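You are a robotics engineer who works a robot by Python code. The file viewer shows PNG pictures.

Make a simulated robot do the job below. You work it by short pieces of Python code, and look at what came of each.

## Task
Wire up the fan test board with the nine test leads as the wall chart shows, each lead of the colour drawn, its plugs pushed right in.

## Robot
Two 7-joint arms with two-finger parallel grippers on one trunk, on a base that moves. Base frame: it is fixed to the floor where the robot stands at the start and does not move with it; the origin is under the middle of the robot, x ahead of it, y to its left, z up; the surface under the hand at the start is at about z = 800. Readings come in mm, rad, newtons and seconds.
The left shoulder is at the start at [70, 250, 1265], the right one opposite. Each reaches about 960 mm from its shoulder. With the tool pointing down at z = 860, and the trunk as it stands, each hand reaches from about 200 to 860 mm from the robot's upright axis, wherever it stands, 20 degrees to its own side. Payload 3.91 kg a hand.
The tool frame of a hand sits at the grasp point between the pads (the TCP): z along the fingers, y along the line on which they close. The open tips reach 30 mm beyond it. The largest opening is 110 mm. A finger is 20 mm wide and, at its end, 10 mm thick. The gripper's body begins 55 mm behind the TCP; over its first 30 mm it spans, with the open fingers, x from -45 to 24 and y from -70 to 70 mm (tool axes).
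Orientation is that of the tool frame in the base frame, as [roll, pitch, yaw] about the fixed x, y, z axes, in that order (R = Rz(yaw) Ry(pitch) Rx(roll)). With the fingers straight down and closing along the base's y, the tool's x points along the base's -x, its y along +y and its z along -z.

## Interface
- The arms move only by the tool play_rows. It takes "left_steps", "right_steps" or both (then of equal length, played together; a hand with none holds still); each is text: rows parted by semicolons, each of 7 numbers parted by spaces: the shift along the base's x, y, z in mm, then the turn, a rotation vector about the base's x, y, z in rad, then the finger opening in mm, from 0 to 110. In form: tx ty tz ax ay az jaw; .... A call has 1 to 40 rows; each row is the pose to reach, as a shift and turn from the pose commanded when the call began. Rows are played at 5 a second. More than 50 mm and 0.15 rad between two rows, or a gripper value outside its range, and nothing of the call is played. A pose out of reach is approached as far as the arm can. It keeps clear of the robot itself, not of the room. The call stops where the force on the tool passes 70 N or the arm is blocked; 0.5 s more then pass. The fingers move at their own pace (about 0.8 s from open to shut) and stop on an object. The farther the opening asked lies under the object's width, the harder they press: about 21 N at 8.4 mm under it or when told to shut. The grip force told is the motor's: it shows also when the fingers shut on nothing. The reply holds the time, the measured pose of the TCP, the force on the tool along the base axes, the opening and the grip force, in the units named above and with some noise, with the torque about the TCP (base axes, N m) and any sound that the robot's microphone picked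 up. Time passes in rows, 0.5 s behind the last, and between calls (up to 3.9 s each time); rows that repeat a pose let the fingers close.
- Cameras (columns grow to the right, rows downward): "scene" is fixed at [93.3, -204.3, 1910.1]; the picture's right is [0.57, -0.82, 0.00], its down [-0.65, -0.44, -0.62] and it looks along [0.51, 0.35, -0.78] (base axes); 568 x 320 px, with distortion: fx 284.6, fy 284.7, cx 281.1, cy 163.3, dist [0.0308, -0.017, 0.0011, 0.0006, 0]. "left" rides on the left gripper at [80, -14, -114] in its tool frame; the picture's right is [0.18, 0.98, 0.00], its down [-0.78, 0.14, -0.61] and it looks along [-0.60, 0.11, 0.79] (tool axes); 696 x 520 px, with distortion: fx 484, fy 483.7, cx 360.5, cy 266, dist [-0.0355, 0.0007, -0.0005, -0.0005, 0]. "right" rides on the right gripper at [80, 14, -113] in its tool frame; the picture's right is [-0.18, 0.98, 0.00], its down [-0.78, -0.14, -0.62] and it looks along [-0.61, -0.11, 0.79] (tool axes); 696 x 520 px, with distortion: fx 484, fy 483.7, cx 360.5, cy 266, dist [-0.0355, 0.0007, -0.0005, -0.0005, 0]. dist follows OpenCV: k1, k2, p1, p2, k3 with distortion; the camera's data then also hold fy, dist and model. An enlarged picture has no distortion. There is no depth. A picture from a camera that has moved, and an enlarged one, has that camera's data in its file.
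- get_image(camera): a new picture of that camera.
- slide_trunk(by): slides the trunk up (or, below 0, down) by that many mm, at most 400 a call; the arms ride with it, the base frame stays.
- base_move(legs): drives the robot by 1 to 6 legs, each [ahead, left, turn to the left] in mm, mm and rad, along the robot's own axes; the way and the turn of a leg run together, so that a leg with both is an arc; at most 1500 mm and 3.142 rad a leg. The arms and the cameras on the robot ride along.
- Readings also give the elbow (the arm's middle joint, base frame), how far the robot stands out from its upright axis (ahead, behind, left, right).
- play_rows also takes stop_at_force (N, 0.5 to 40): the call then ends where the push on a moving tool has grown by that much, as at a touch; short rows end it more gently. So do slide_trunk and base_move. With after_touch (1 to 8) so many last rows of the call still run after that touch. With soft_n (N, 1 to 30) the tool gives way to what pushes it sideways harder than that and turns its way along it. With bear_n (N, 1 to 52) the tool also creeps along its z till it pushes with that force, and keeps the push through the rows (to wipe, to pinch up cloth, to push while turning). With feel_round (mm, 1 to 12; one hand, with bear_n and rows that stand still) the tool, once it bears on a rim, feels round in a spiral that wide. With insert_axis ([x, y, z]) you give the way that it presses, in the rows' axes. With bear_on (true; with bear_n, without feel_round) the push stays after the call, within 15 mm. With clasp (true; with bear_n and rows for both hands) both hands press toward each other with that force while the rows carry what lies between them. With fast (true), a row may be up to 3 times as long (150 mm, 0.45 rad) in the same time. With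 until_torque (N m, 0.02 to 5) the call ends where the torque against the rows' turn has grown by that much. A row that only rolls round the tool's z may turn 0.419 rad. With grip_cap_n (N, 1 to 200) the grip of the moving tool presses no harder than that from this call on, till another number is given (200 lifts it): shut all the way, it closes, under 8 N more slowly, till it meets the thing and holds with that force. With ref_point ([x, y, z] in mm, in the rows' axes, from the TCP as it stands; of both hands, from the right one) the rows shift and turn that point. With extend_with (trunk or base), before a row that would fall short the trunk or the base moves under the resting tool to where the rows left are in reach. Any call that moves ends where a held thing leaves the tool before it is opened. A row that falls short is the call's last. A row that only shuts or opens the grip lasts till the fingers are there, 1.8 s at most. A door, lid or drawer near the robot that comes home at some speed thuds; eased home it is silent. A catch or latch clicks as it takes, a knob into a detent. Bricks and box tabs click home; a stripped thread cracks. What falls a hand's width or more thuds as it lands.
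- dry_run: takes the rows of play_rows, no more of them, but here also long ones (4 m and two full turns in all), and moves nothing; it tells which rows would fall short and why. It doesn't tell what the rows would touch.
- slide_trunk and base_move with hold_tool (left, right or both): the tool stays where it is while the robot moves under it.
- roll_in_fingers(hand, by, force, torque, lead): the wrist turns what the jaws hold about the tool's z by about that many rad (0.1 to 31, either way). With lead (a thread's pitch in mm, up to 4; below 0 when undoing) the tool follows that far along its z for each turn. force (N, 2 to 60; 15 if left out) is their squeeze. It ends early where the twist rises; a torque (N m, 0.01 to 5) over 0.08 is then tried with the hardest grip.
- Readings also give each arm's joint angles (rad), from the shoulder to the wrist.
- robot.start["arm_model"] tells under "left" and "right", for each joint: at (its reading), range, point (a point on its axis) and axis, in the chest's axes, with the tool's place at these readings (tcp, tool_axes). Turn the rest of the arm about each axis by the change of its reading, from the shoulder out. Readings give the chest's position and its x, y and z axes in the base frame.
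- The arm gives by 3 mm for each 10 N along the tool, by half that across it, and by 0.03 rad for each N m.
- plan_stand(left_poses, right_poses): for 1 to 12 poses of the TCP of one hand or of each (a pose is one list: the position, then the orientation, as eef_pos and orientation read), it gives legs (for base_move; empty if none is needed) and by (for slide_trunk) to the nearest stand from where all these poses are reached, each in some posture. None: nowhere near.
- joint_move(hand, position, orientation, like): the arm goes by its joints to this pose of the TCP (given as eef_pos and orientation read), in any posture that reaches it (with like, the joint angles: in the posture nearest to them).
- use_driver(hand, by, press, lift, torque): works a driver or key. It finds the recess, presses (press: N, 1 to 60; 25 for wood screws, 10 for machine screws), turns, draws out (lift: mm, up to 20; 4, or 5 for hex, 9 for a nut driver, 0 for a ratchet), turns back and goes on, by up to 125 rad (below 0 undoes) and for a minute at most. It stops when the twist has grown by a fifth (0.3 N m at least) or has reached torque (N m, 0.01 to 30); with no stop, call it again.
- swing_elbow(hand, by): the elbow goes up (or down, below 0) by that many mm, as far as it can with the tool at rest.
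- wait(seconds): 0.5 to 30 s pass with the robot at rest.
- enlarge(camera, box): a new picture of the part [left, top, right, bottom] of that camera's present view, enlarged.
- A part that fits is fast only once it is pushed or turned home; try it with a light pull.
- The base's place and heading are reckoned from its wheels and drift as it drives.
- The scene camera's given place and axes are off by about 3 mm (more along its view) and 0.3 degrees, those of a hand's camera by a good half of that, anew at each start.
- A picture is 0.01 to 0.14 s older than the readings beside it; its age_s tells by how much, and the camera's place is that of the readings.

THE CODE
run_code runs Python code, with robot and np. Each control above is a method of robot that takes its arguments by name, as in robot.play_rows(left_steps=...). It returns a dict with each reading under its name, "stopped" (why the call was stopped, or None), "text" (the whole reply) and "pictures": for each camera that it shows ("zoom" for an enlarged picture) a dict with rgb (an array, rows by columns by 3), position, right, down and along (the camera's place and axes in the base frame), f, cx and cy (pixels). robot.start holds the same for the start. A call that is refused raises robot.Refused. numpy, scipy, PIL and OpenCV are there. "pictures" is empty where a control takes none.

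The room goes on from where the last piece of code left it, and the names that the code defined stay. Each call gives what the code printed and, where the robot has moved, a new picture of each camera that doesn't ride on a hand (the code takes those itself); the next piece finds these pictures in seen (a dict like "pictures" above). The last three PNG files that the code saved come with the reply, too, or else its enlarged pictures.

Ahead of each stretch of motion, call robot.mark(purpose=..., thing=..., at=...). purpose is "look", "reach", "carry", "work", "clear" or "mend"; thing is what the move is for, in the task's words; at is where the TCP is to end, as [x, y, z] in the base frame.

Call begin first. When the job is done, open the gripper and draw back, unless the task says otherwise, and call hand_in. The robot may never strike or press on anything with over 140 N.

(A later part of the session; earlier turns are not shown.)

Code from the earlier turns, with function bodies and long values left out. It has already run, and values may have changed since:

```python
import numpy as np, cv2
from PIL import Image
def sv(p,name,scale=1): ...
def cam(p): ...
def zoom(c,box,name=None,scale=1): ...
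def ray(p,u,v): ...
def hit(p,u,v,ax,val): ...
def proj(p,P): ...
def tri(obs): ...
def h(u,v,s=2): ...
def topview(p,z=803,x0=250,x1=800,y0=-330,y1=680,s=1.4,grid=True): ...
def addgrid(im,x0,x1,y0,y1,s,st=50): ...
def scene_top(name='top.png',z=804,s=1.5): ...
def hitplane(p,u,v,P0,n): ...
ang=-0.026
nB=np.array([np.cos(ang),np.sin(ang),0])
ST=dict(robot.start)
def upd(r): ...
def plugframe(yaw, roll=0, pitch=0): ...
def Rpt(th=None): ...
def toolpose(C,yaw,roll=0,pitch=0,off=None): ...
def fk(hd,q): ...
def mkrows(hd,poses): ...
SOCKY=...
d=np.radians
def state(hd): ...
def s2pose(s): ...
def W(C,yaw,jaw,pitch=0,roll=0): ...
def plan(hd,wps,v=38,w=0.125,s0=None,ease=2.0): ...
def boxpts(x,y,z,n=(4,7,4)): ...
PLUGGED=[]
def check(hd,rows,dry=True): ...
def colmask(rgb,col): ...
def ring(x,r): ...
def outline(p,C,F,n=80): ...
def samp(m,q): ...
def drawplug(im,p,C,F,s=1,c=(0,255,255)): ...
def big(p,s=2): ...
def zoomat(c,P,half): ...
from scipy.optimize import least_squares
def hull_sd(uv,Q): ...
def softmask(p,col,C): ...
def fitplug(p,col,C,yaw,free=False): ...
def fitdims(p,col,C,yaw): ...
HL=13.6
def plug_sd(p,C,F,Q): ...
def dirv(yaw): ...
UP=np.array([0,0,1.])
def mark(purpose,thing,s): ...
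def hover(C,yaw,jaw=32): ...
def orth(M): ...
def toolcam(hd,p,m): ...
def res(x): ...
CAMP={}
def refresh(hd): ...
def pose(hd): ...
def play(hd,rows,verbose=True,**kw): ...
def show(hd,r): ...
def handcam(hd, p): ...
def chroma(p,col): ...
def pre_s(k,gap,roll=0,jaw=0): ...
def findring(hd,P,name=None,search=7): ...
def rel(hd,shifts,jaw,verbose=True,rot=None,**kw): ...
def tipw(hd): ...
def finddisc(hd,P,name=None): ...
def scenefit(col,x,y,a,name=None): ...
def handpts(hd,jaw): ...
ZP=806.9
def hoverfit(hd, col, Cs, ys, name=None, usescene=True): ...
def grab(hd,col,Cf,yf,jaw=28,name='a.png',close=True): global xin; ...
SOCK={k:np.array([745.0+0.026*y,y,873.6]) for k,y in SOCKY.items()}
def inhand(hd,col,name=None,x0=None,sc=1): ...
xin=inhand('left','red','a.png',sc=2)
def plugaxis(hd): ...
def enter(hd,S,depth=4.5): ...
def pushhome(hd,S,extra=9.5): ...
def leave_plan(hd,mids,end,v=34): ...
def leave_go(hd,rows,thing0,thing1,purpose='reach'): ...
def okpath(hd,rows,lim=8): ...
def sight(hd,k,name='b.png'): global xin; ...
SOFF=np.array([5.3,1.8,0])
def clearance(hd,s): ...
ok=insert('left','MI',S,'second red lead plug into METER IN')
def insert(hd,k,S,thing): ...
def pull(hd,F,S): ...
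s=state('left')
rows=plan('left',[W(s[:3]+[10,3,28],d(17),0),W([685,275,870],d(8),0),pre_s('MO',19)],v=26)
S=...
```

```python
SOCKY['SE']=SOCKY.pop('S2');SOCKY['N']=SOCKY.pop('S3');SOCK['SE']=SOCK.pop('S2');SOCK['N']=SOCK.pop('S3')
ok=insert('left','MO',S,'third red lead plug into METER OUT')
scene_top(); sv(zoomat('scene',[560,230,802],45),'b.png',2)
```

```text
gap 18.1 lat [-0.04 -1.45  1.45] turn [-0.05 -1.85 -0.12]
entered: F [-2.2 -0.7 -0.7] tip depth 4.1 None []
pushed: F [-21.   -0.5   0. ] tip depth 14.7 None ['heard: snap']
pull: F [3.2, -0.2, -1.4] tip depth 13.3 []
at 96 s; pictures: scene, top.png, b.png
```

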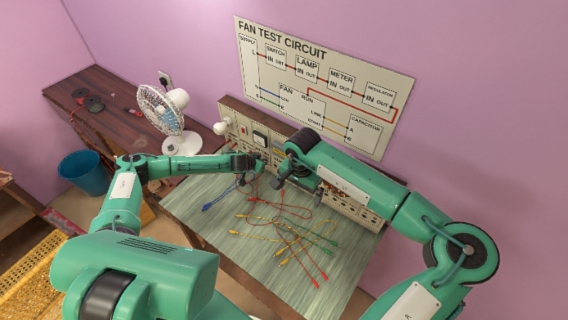

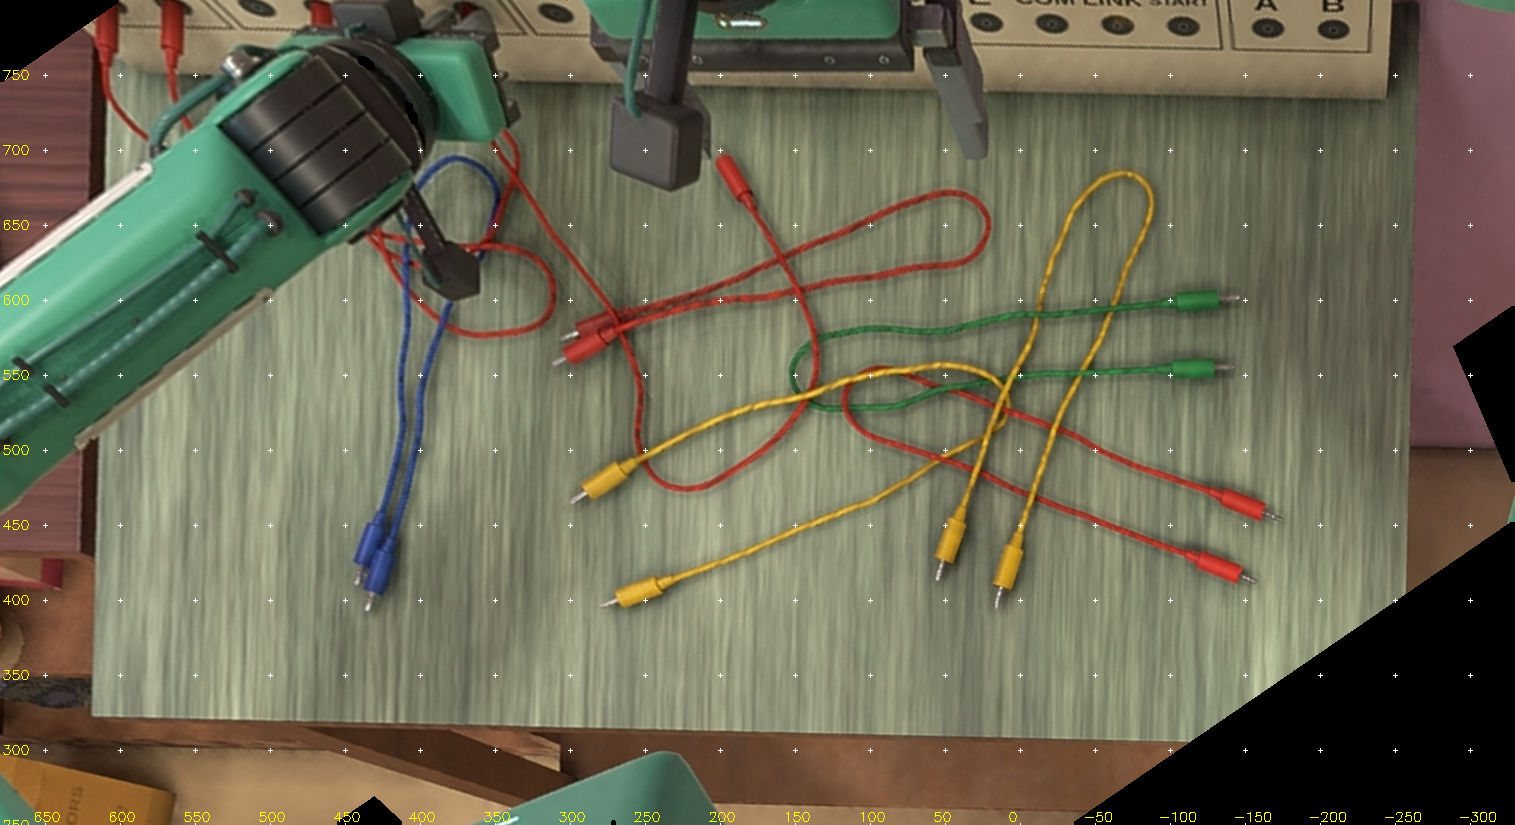

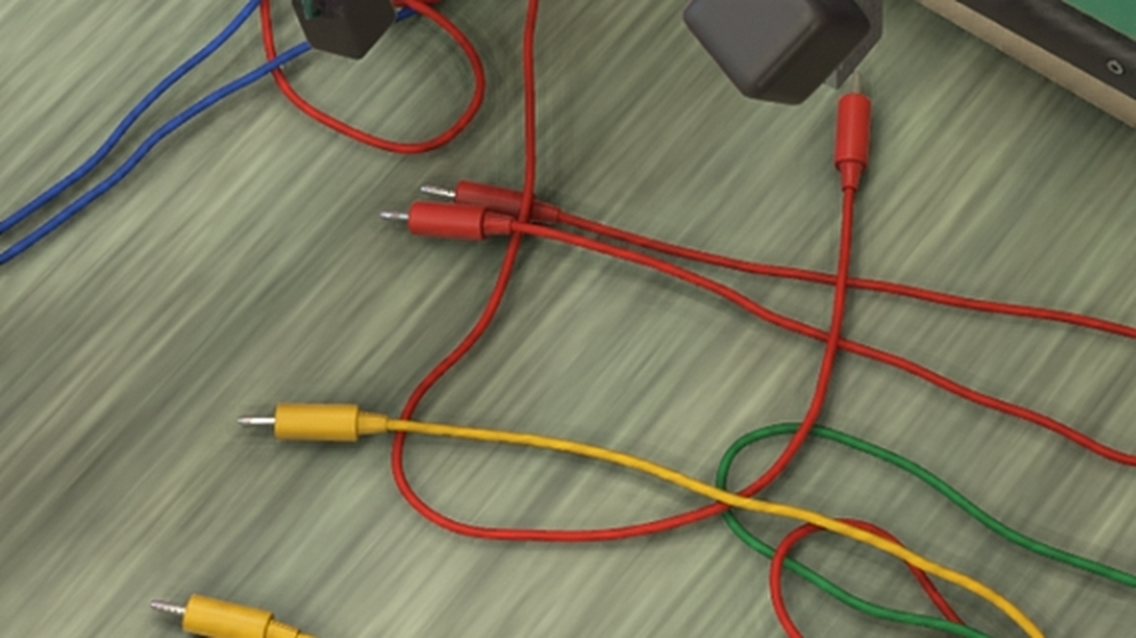

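```python
Cn,yn=scenefit('red',683,190,28,'c.png')
rows=leave_plan('left',[W([690,265,897],d(10),30)],hover(Cn,yn),v=30)
if okpath('left',rows):
    leave_go('left',rows,'third red lead plug in METER OUT','third red lead, free plug')
    Cf,yf=hoverfit('left','red',Cn,yn,'b.png')
    print(clearance('left',W(Cf,yf,28)))
    if np.linalg.norm(Cf-Cn)<7: r=grab('left','red',Cf,yf)
```

```text
plug [687.5  193.11 806.8 ] 31.3 (0.14, 0.24)
rows 10 min clearance 25 row at row 0 every row is in reach
left t 98.8 C [679.08 187.29 836.97] ypr [31.44 -0.08  0.13] w 31.4 grip 0.1 F [-0.3, 0.1, 0.1] cam-read [ 1.04 -0.25 -1.26] stop None q [ 0.92  0.5  -1.37  1.61  0.21 -1.53  1.69] elb [ 358.  426. 1049.]
hover fit [685.65 193.24 806.47] 31.4 (0.19, -0.19) scene along diff 1.9 lateral -1.4
(np.float64(27.957352351647046), 'table')
touch: C [684.62 192.11 803.93] read z 806.2 F [-0.4, 1.5, 1.1] stopped in row 15 (l
grip 10.7 20.9 [0.3, -1.2, 0.1]
in hand: centre [ 1.62 -0.25  1.09] yaw,pitch [-1.33 -1.39] tip [28.2  -0.87  1.73] score -49.3
at 103 s; pictures: scene, c.png, b.png, a.png
```

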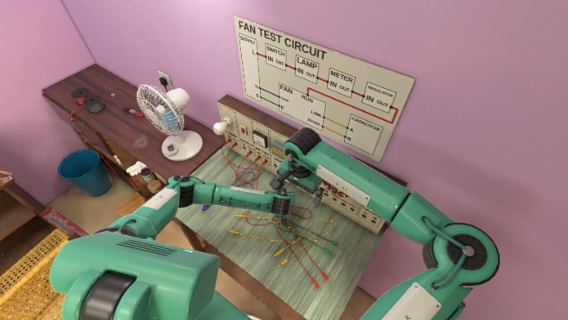

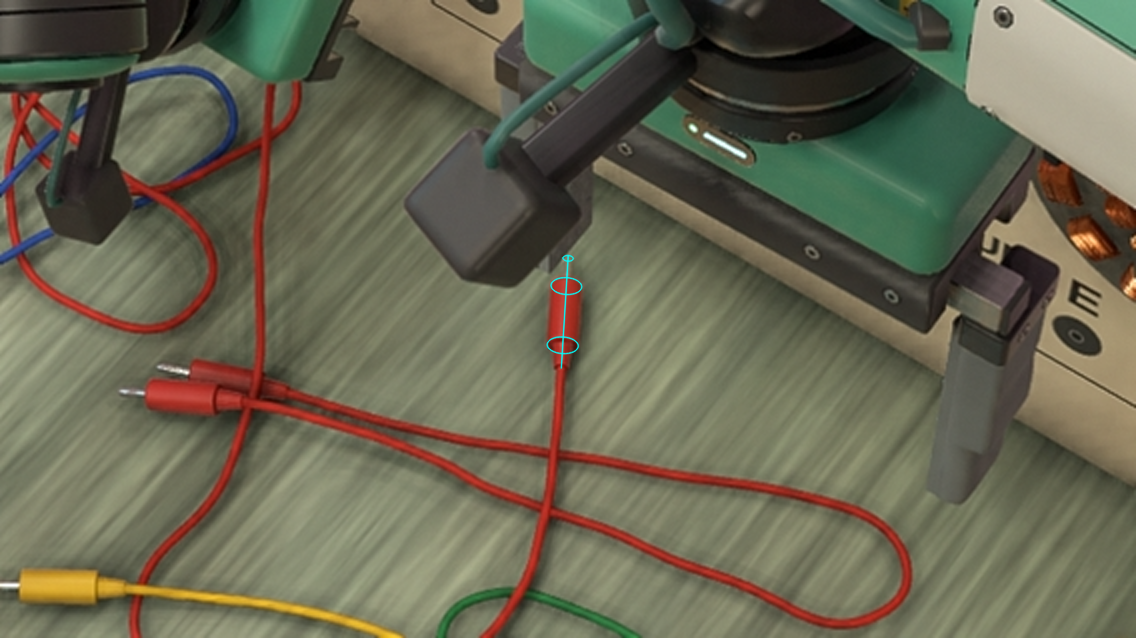

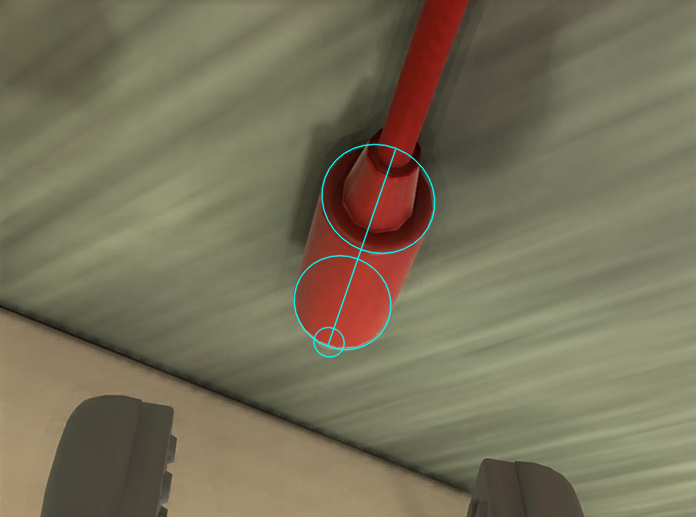

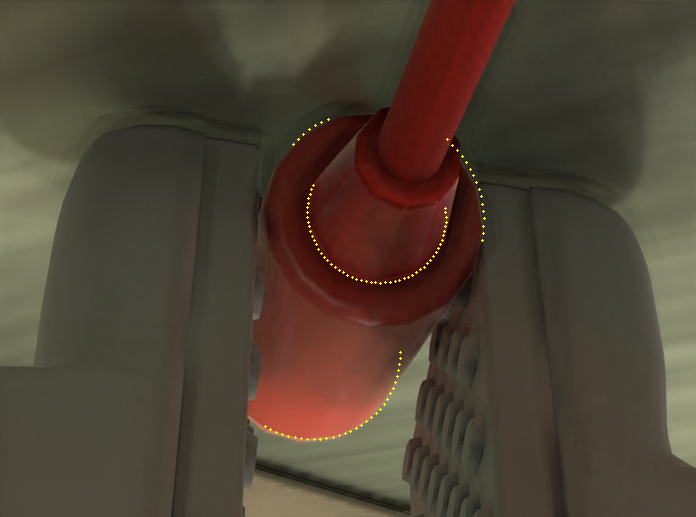

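```python
def pre_s(k,gap,roll=0,jaw=0,hd='left'): return W(SOCK[k]-(HL+13+gap+xin[0])*nB-0.7*UP,ang,jaw,0,d(roll))
s=state('left')
rows=plan('left',[W(s[:3]+[0,-3,26],d(28),0),W([690,158,866],d(7),0),pre_s('RI',19)],v=24)
if okpath('left',rows):
    mark('carry','third red lead plug to REGULATOR IN',rows[-1]); r=play('left',rows); S,sc=sight('left','RI'); sv(CAMP['left'][2],'c.png',1)
    e=S-tipw('left')
    if sc>12 and np.linalg.norm(e-(e@nB)*nB)<4: ok=insert('left','RI',S,'third red lead plug into REGULATOR IN')
    scene_top()
```

```text
rows 8 min clearance 31 table at row 0 every row is in reach
left t 104.9 C [701.52 149.31 875.03] ypr [-1.62 -0.22  0.04] w 10.7 grip 21.4 F [-0.1, -0.9, -0.4] cam-read [-0.66  0.79  0.26] stop None q [ 1.02  0.62 -1.42  1.71  0.35 -1.12  1.27] elb [ 357.  470. 1090.]
in hand: centre [ 1.49 -0.34  1.33] yaw,pitch [-1.34 -1.05] tip [28.08 -0.96  1.82] score -57.4
RI [748.83 147.35 874.78] score 6.9 gap 19.3 lat [ 0.01  0.28 -2.17]
at 105 s; pictures: scene, b.png, c.png, top.png
```

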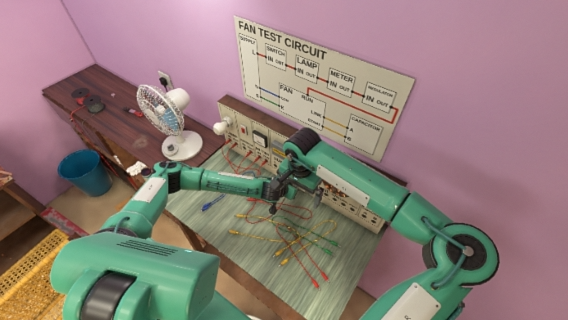

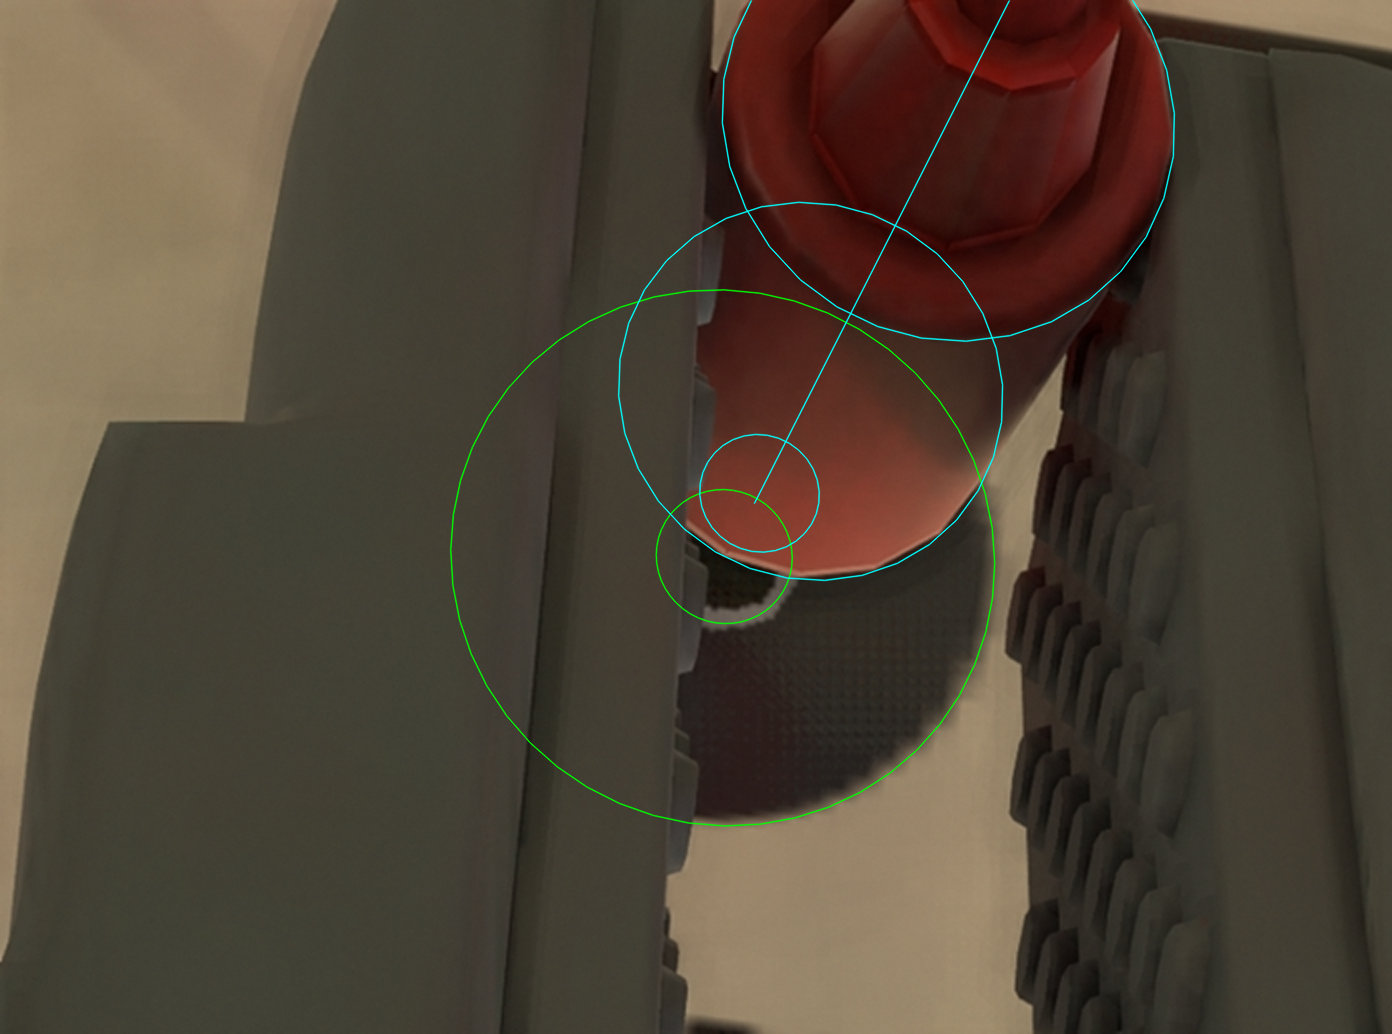

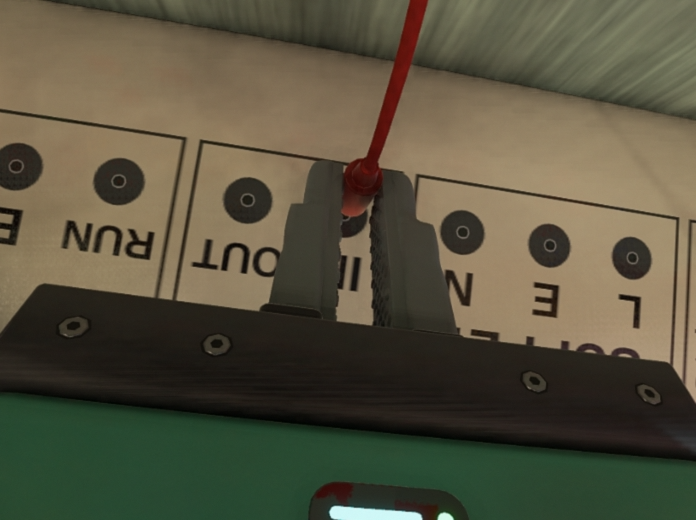

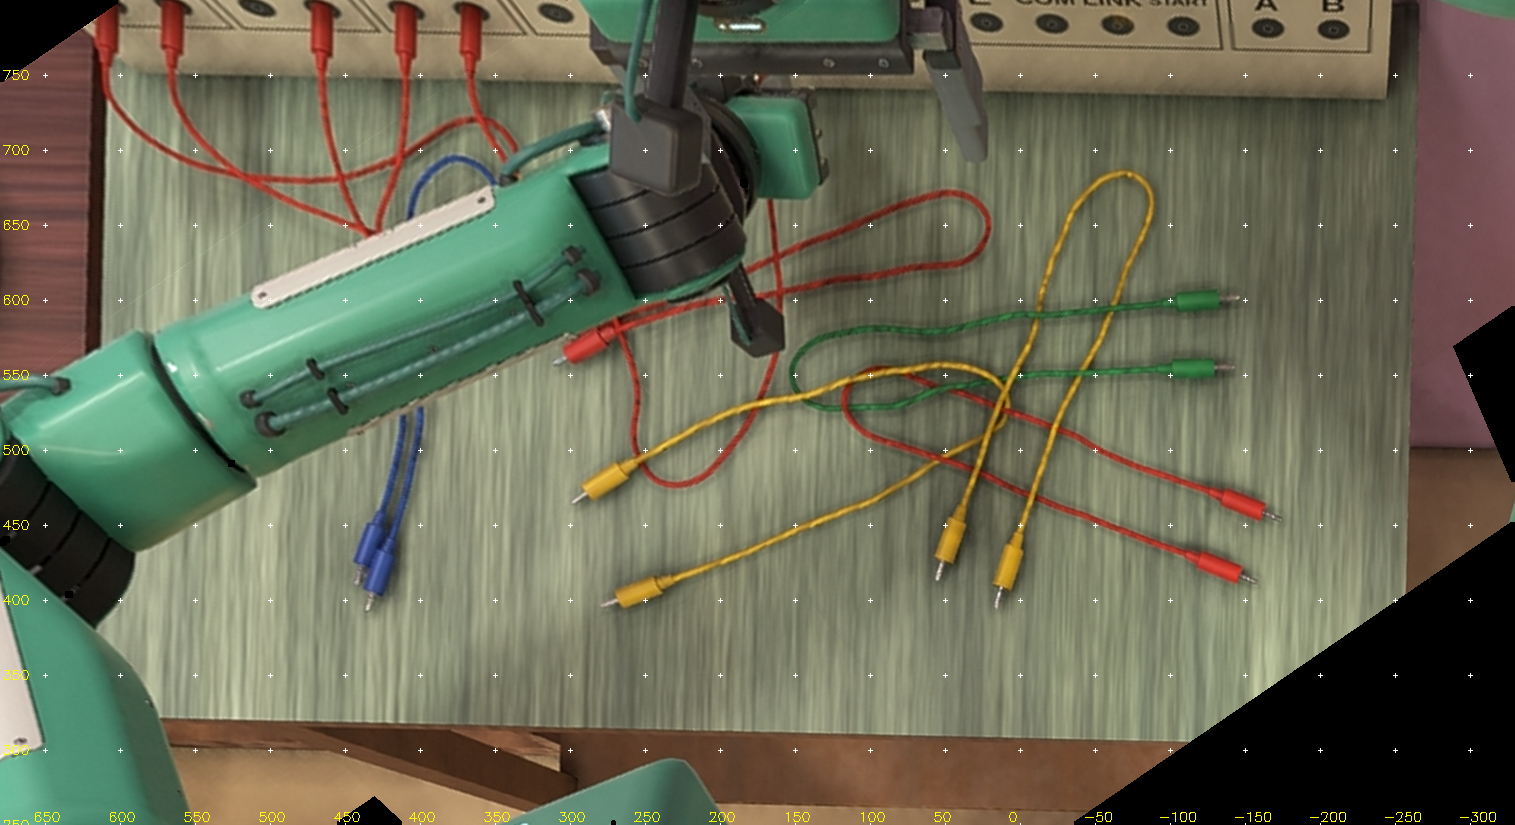

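```python
ok=insert('left','RI',S,'third red lead plug into REGULATOR IN')
sv(zoomat('scene',[575,270,802],30),'b.png',2)
sv(zoomat('scene',[430,430,802],30),'c.png',2)
```

```text
gap 19.3 lat [ 0.01  0.28 -2.17] turn [0.03 1.27 1.46]
entered: F [-3.3 -0.5  2.1] tip depth 5.2 None []
pushed: F [-23.5   1.8   3.1] tip depth 11.8 None ['heard: snap']
pull: F [3.0, -0.3, 0.3] tip depth 12.8 []
at 110 s; pictures: scene, b.png, c.png
```

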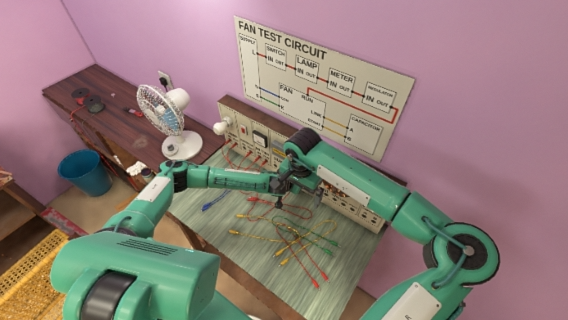

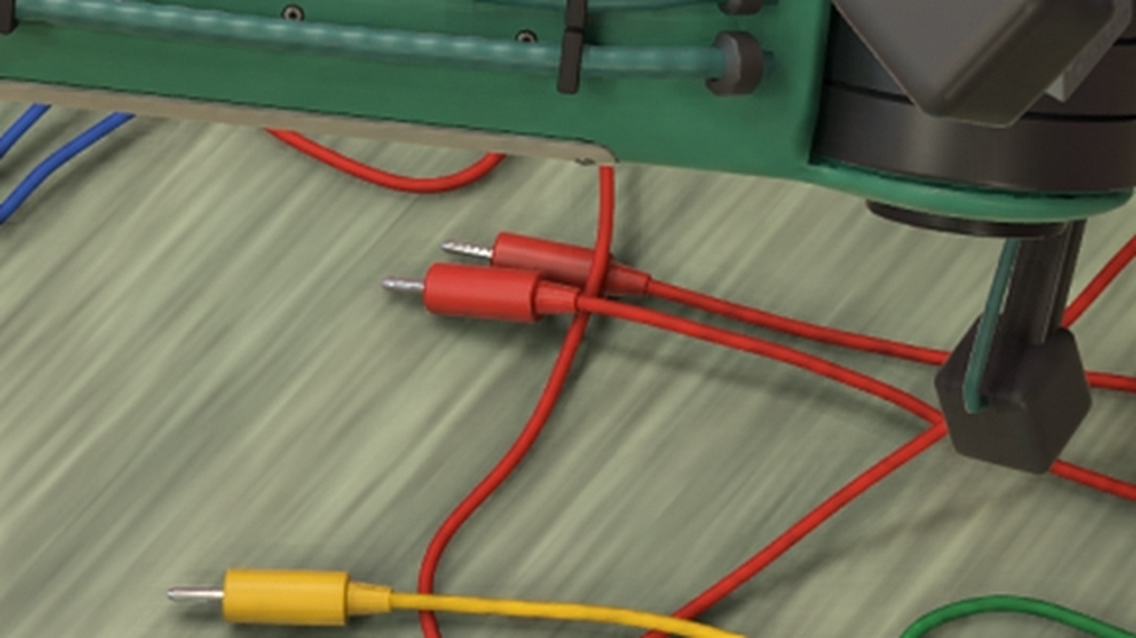

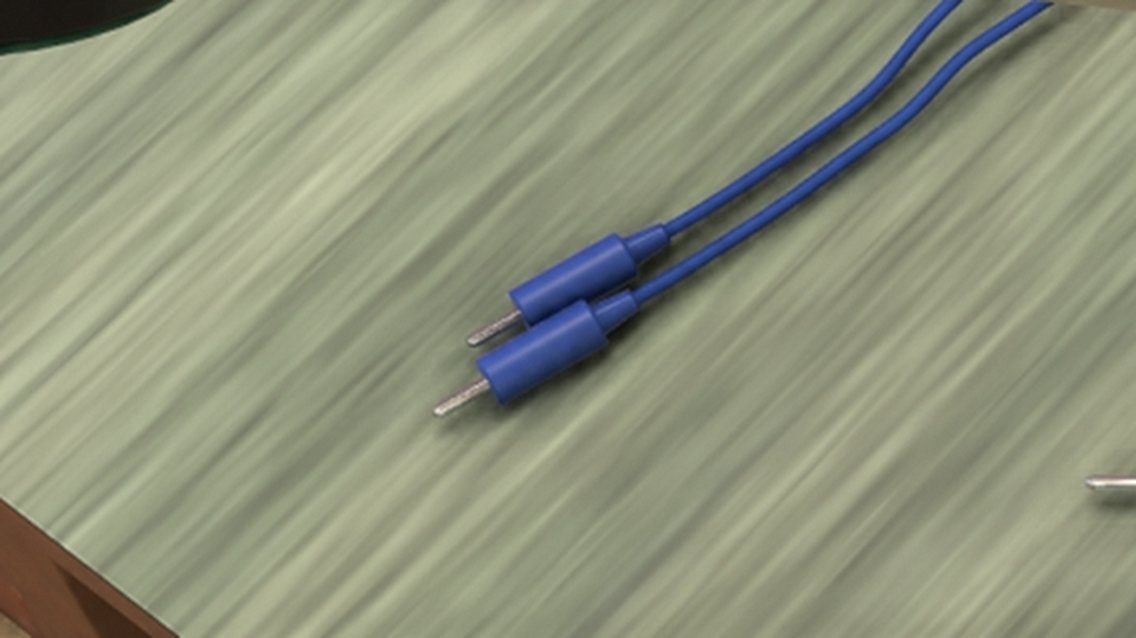

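```python
pz=zoomat('scene',[575,270,802],30)
def spt(p,u,v,z=802): 
    P=hit(p,*h(u,v),2,z); return np.array([P[0],P[1],ZP])+SOFF
for n,uv in dict(C1tip=(385,285),C1front=(427,288),C1rear=(540,296),C2tip=(443,247),C2front=(494,251),C2rear=(608,270)).items(): print(n,spt(pz,*uv))
f1=spt(pz,427,288); y1=np.arctan2(*(spt(pz,385,285)-spt(pz,580,299))[[1,0]]); print(np.degrees(y1))
PIT=d(25)
def pinpose(front,yaw,jaw,up=0,back=0): return W(np.r_[(front+(10.8-back)*dirv(yaw))[:2],803.1+up],yaw,jaw,PIT)
rows=leave_plan('left',[W([660,200,905],d(30),24,d(8)),W([590,270,885],d(90),20,d(21))],pinpose(f1,y1,20,up=30,back=5))
c,t=check('left',rows)
rows2=np.array(list(rows)+[pinpose(f1,y1,20),W([540,292,806],y1,28)]); check('left',rows2)
```

```text
C1tip [563.17 312.88 806.9 ]
C1front [568.23 304.01 806.9 ]
C1rear [581.86 280.2  806.9 ]
C2tip [579.45 308.03 806.9 ]
C2front [585.55 297.15 806.9 ]
C2rear [596.9  271.15 806.9 ]
119.71974369400641
rows 21 min clearance 13 row at row 0 every row is in reach
rows 23 min clearance 13 row at row 0 every row is in reach
at 110 s; pictures: scene, 439_zoom.png
```

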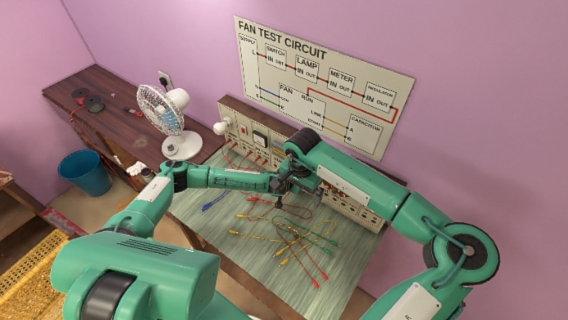

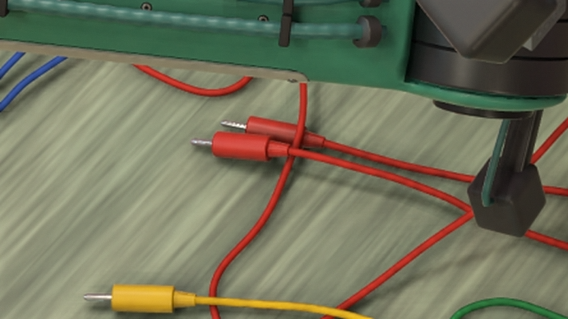

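```python
leave_go('left',rows,'third red lead plug in REGULATOR IN','fourth red lead, pin of the front plug')
pc=zoomat('left',[580,285,808],110); sv(pc,'a.png',2); sv(CAMP['left'][2],'b.png',1)
```

```text
left t 115.4 C [566.09 310.48 834.79] ypr [119.81  24.97   0.1 ] w 20.6 grip 0.0 F [-0.3, -0.2, 0.0] cam-read [-0.24  0.01  1.7 ] stop None q [ 0.85  0.69 -1.09  1.58  0.93 -1.88  2.84] elb [ 319.  489. 1062.]
at 115 s; pictures: scene, a.png, b.png
```

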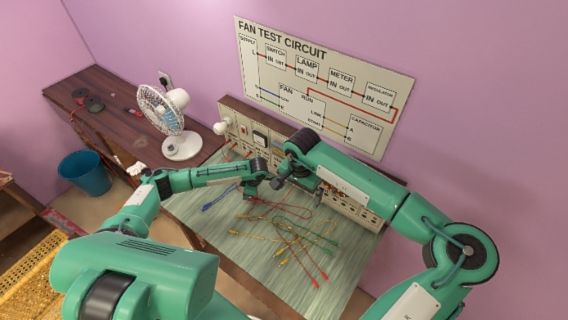

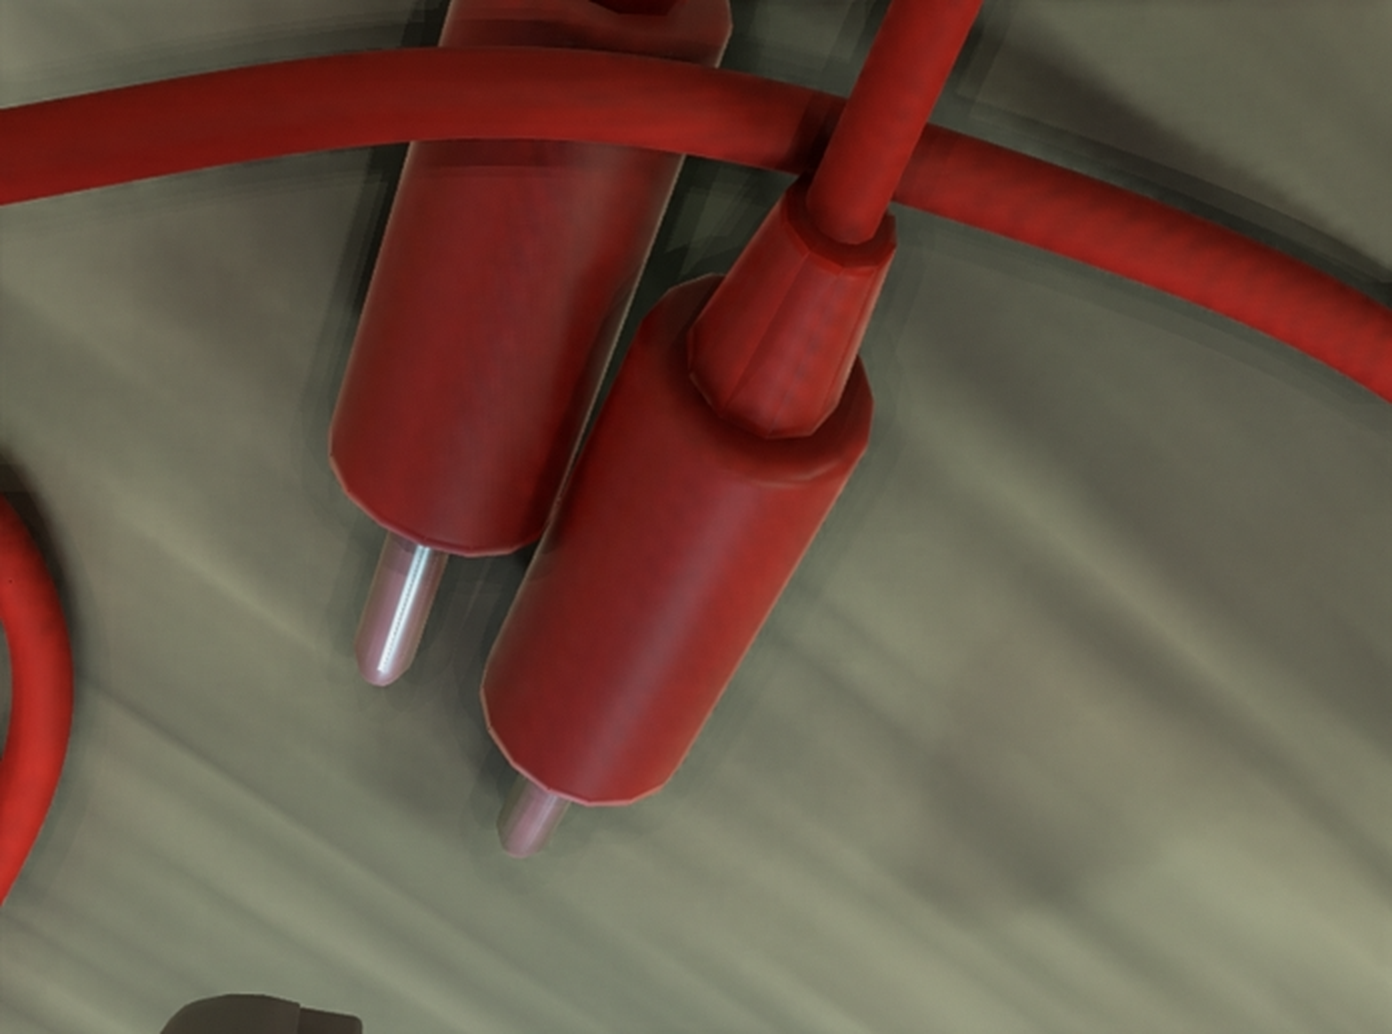

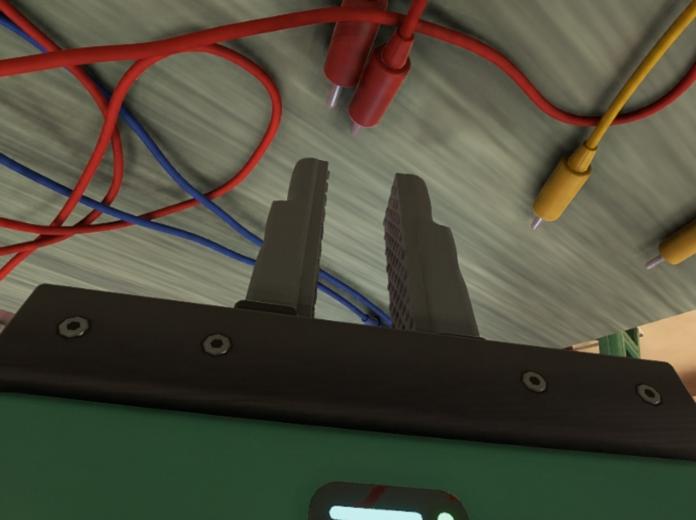

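```python
def fitpts(p,pts,x0,zfront=None):
    def res(x):
        F=plugframe(d(x[3]),0,d(x[4])); o=[]
        for a,uv in pts: o+=list((proj(p,x[:3]+F.apply([a,0,0]))[0]-h(*uv))/p['f']*170)
        if zfront is not None: o+=[(x[2]+F.apply([HL,0,0])[2]-zfront)*1.0]
        return o
    r=least_squares(res,x0); return r.x,np.abs(r.fun).max()
x1,e1=fitpts(pc,[(HL+11.2,(523,833)),(HL,(581,700)),(-HL,(762,368)),(-HL-10.6,(850,218))],[575,292,809,120,10],807.5)
x2,e2=fitpts(pc,[(HL+11.2,(384,660)),(HL,(443,452))],[590,285,807,113,0],807.5)
print(x1,e1,x2,e2)
im=big(pc,2); F1=plugframe(d(x1[3]),0,d(x1[4])); drawplug(im,pc,x1[:3],F1,2); Image.fromarray(im).save('a.png')
print('C1 front',x1[:3]+F1.apply([HL,0,0]),'tip',x1[:3]+F1.apply([HL+13,0,0]),'C2 tip',hit(pc,*h(384,660),2,807.5))
```

```text
[575.14 292.68 810.3  110.1   11.97] 0.6335083075547683 [591.16 285.45 802.6  111.7  -21.13] 1.1636396957055962e-13
C1 front [570.57 305.17 807.48] tip [566.2  317.11 804.78] C2 tip [580.93 309.83 807.5 ]
at 115 s; pictures: a.png
```

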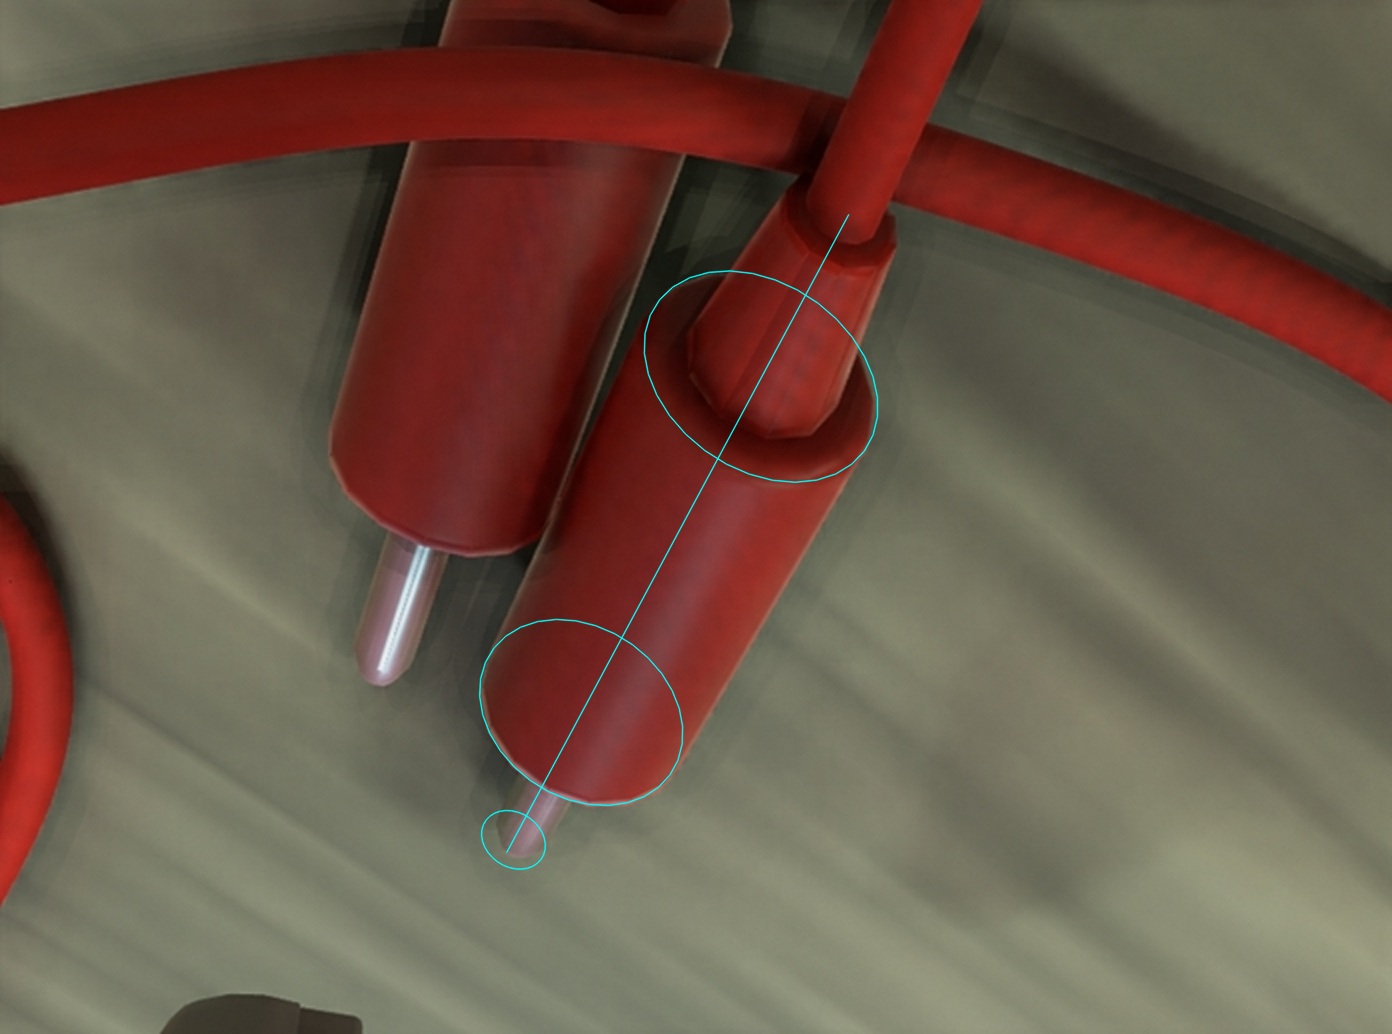

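```python
def pindrag(hd,front,yaw,ahead,shift,thing,dyaw=0,jaw=20):
    s=state(hd); tgt=W(np.r_[(front+(ahead+5.3)*dirv(yaw))[:2],803.1+3.5+0.5*(pose(hd)[0][2]-ST[hd+'_eef_pos'][2]+0.4)],yaw,jaw,PIT)
    rows=list(plan(hd,[W(tgt[:3]+10*UP,yaw,jaw,PIT),tgt],v=6,ease=1.5))+[tgt-np.r_[0,0,0.8*i,0,0,0,0] for i in range(1,10)]
    mark('reach',thing,tgt); r=play(hd,rows,verbose=False,stop_at_force=2.5); print('touch',state(hd)[:3],r[hd+'_force'],(r['stopped'] or 'NO TOUCH')[:20])
    r=rel(hd,[UP*0.3],0,verbose=False); print('grip',r[hd+'_width'],r[hd+'_grasp_force'],r[hd+'_force'])
    sv(zoomat(hd,state(hd)[:3],90),'a.png',1)
    if not 1.0<r[hd+'_width']<5.5: return False
    s=state(hd); end=W(s[:3]+shift+1.0*UP,s[3]+dyaw,0,s[4]); mark('carry',thing,end)
    r=play(hd,plan(hd,[W(s[:3]+0.3*shift+3*UP,s[3]+0.3*dyaw,0,s[4]),end],v=12),verbose=False); print('dragged',state(hd)[:3],r[hd+'_width'],r[hd+'_force'],r['stopped'])
    r=rel(hd,[np.zeros(3)],28,verbose=False)
    return True
yc=d(111); sh=28*dirv(yc+np.pi/2)+24*dirv(yc)
ok=pindrag('left',np.array([570.6,305.2,807]),yc,7,sh,'fourth red lead, front plug')
pc=zoomat('left',np.array([575,292.7,807])+sh,130); sv(pc,'b.png',2); sv(CAMP['left'][2],'c.png',1)
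```

```text
touch [568.21 315.19 804.69] [0.0, 0.0, 0.0] stopped in row 14 (l
grip 2.2 21.0 [0.6, 0.0, 0.2]
dragged [532.79 329.23 804.89] 2.2 [0.4, -0.2, -0.4] None
at 121 s; pictures: scene, a.png, b.png, c.png
```

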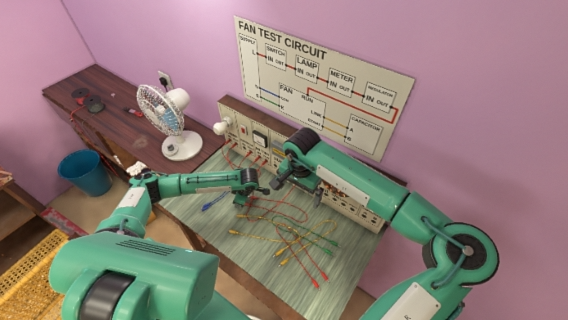

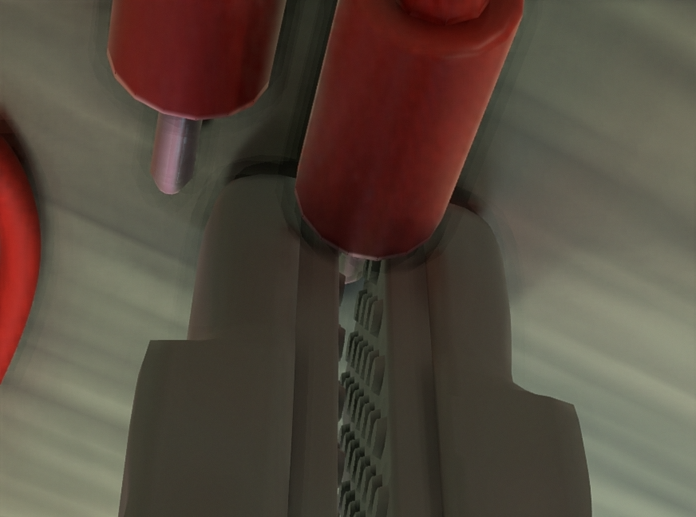

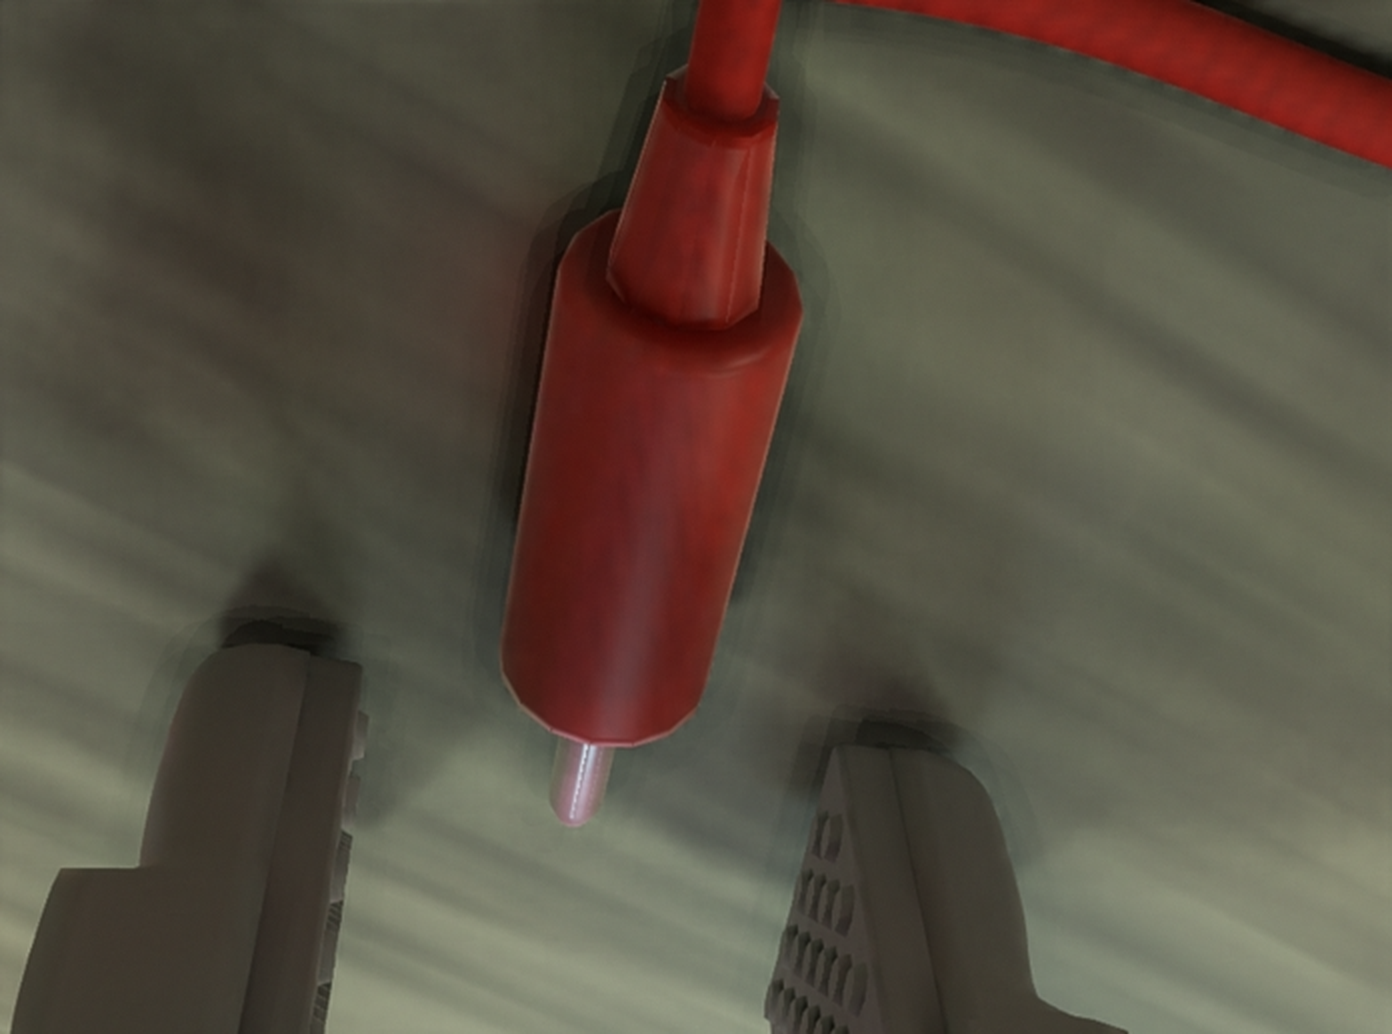

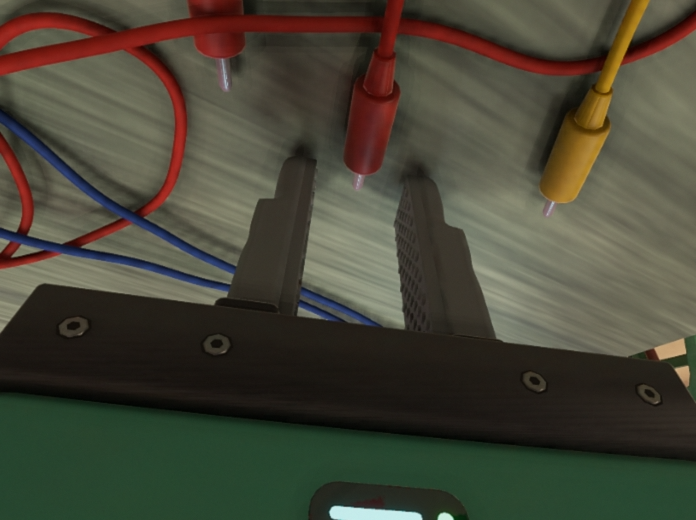

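```python
dz=pose('left')[0]-np.array(ST['left_eef_pos']); print(dz)
Cf,yf,sc=fitplug(pc,'red',[540,306,807.2],d(116)); print(Cf,np.degrees(yf),sc)
x1,e1=fitpts(pc,[(HL+11.2,(576,802)),(HL,(605,660)),(-HL,(680,280)),(-HL-10.6,(722,100))],[540,306,807,116,3],807.0); print(x1,e1)
im=big(pc,1); drawplug(im,pc,Cf,plugframe(yf),1); Image.fromarray(im).save('c.png')
Cg=np.r_[(Cf[:2]+x1[:2])/2,ZP]; yg=(yf+d(x1[3]))/2
rows=plan('left',[W(Cg+8*dirv(yg)+9*UP,yg,28,d(10)),W(Cg-3*dirv(yg)+12*UP,yg,28)],v=12,w=0.11)
if okpath('left',rows):
    mark('reach','fourth red lead, front plug',W(Cg,yg,0)); r=play('left',rows)
    Cf,yf=hoverfit('left','red',Cg,yg,'b.png')
    if np.linalg.norm(Cf-Cg)<7: r=grab('left','red',Cf,yf)
```

```text
[ 2.88  1.56 -0.13]
[544.19 304.5  807.2 ] 112.52493600466146 (0.2, -0.11)
[544.03 304.87 807.4  112.63   1.89] 0.6236550271450334
rows 7 min clearance 40 table at row 6 every row is in reach
left t 122.9 C [544.2  301.44 819.27] ypr [112.23  -0.2   -0.02] w 28.1 grip 0.1 F [-0.7, -0.6, 0.3] cam-read [ 0.41  0.25 -0.09] stop None q [ 1.1   0.54 -1.6   1.45  1.02 -2.02  2.92] elb [ 382.  440. 1103.]
hover fit [549.28 288.84 807.05] 112.5 (0.47, -0.09) scene along diff 16.7 lateral -1.5
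at 123 s; pictures: scene, c.png, b.png
```

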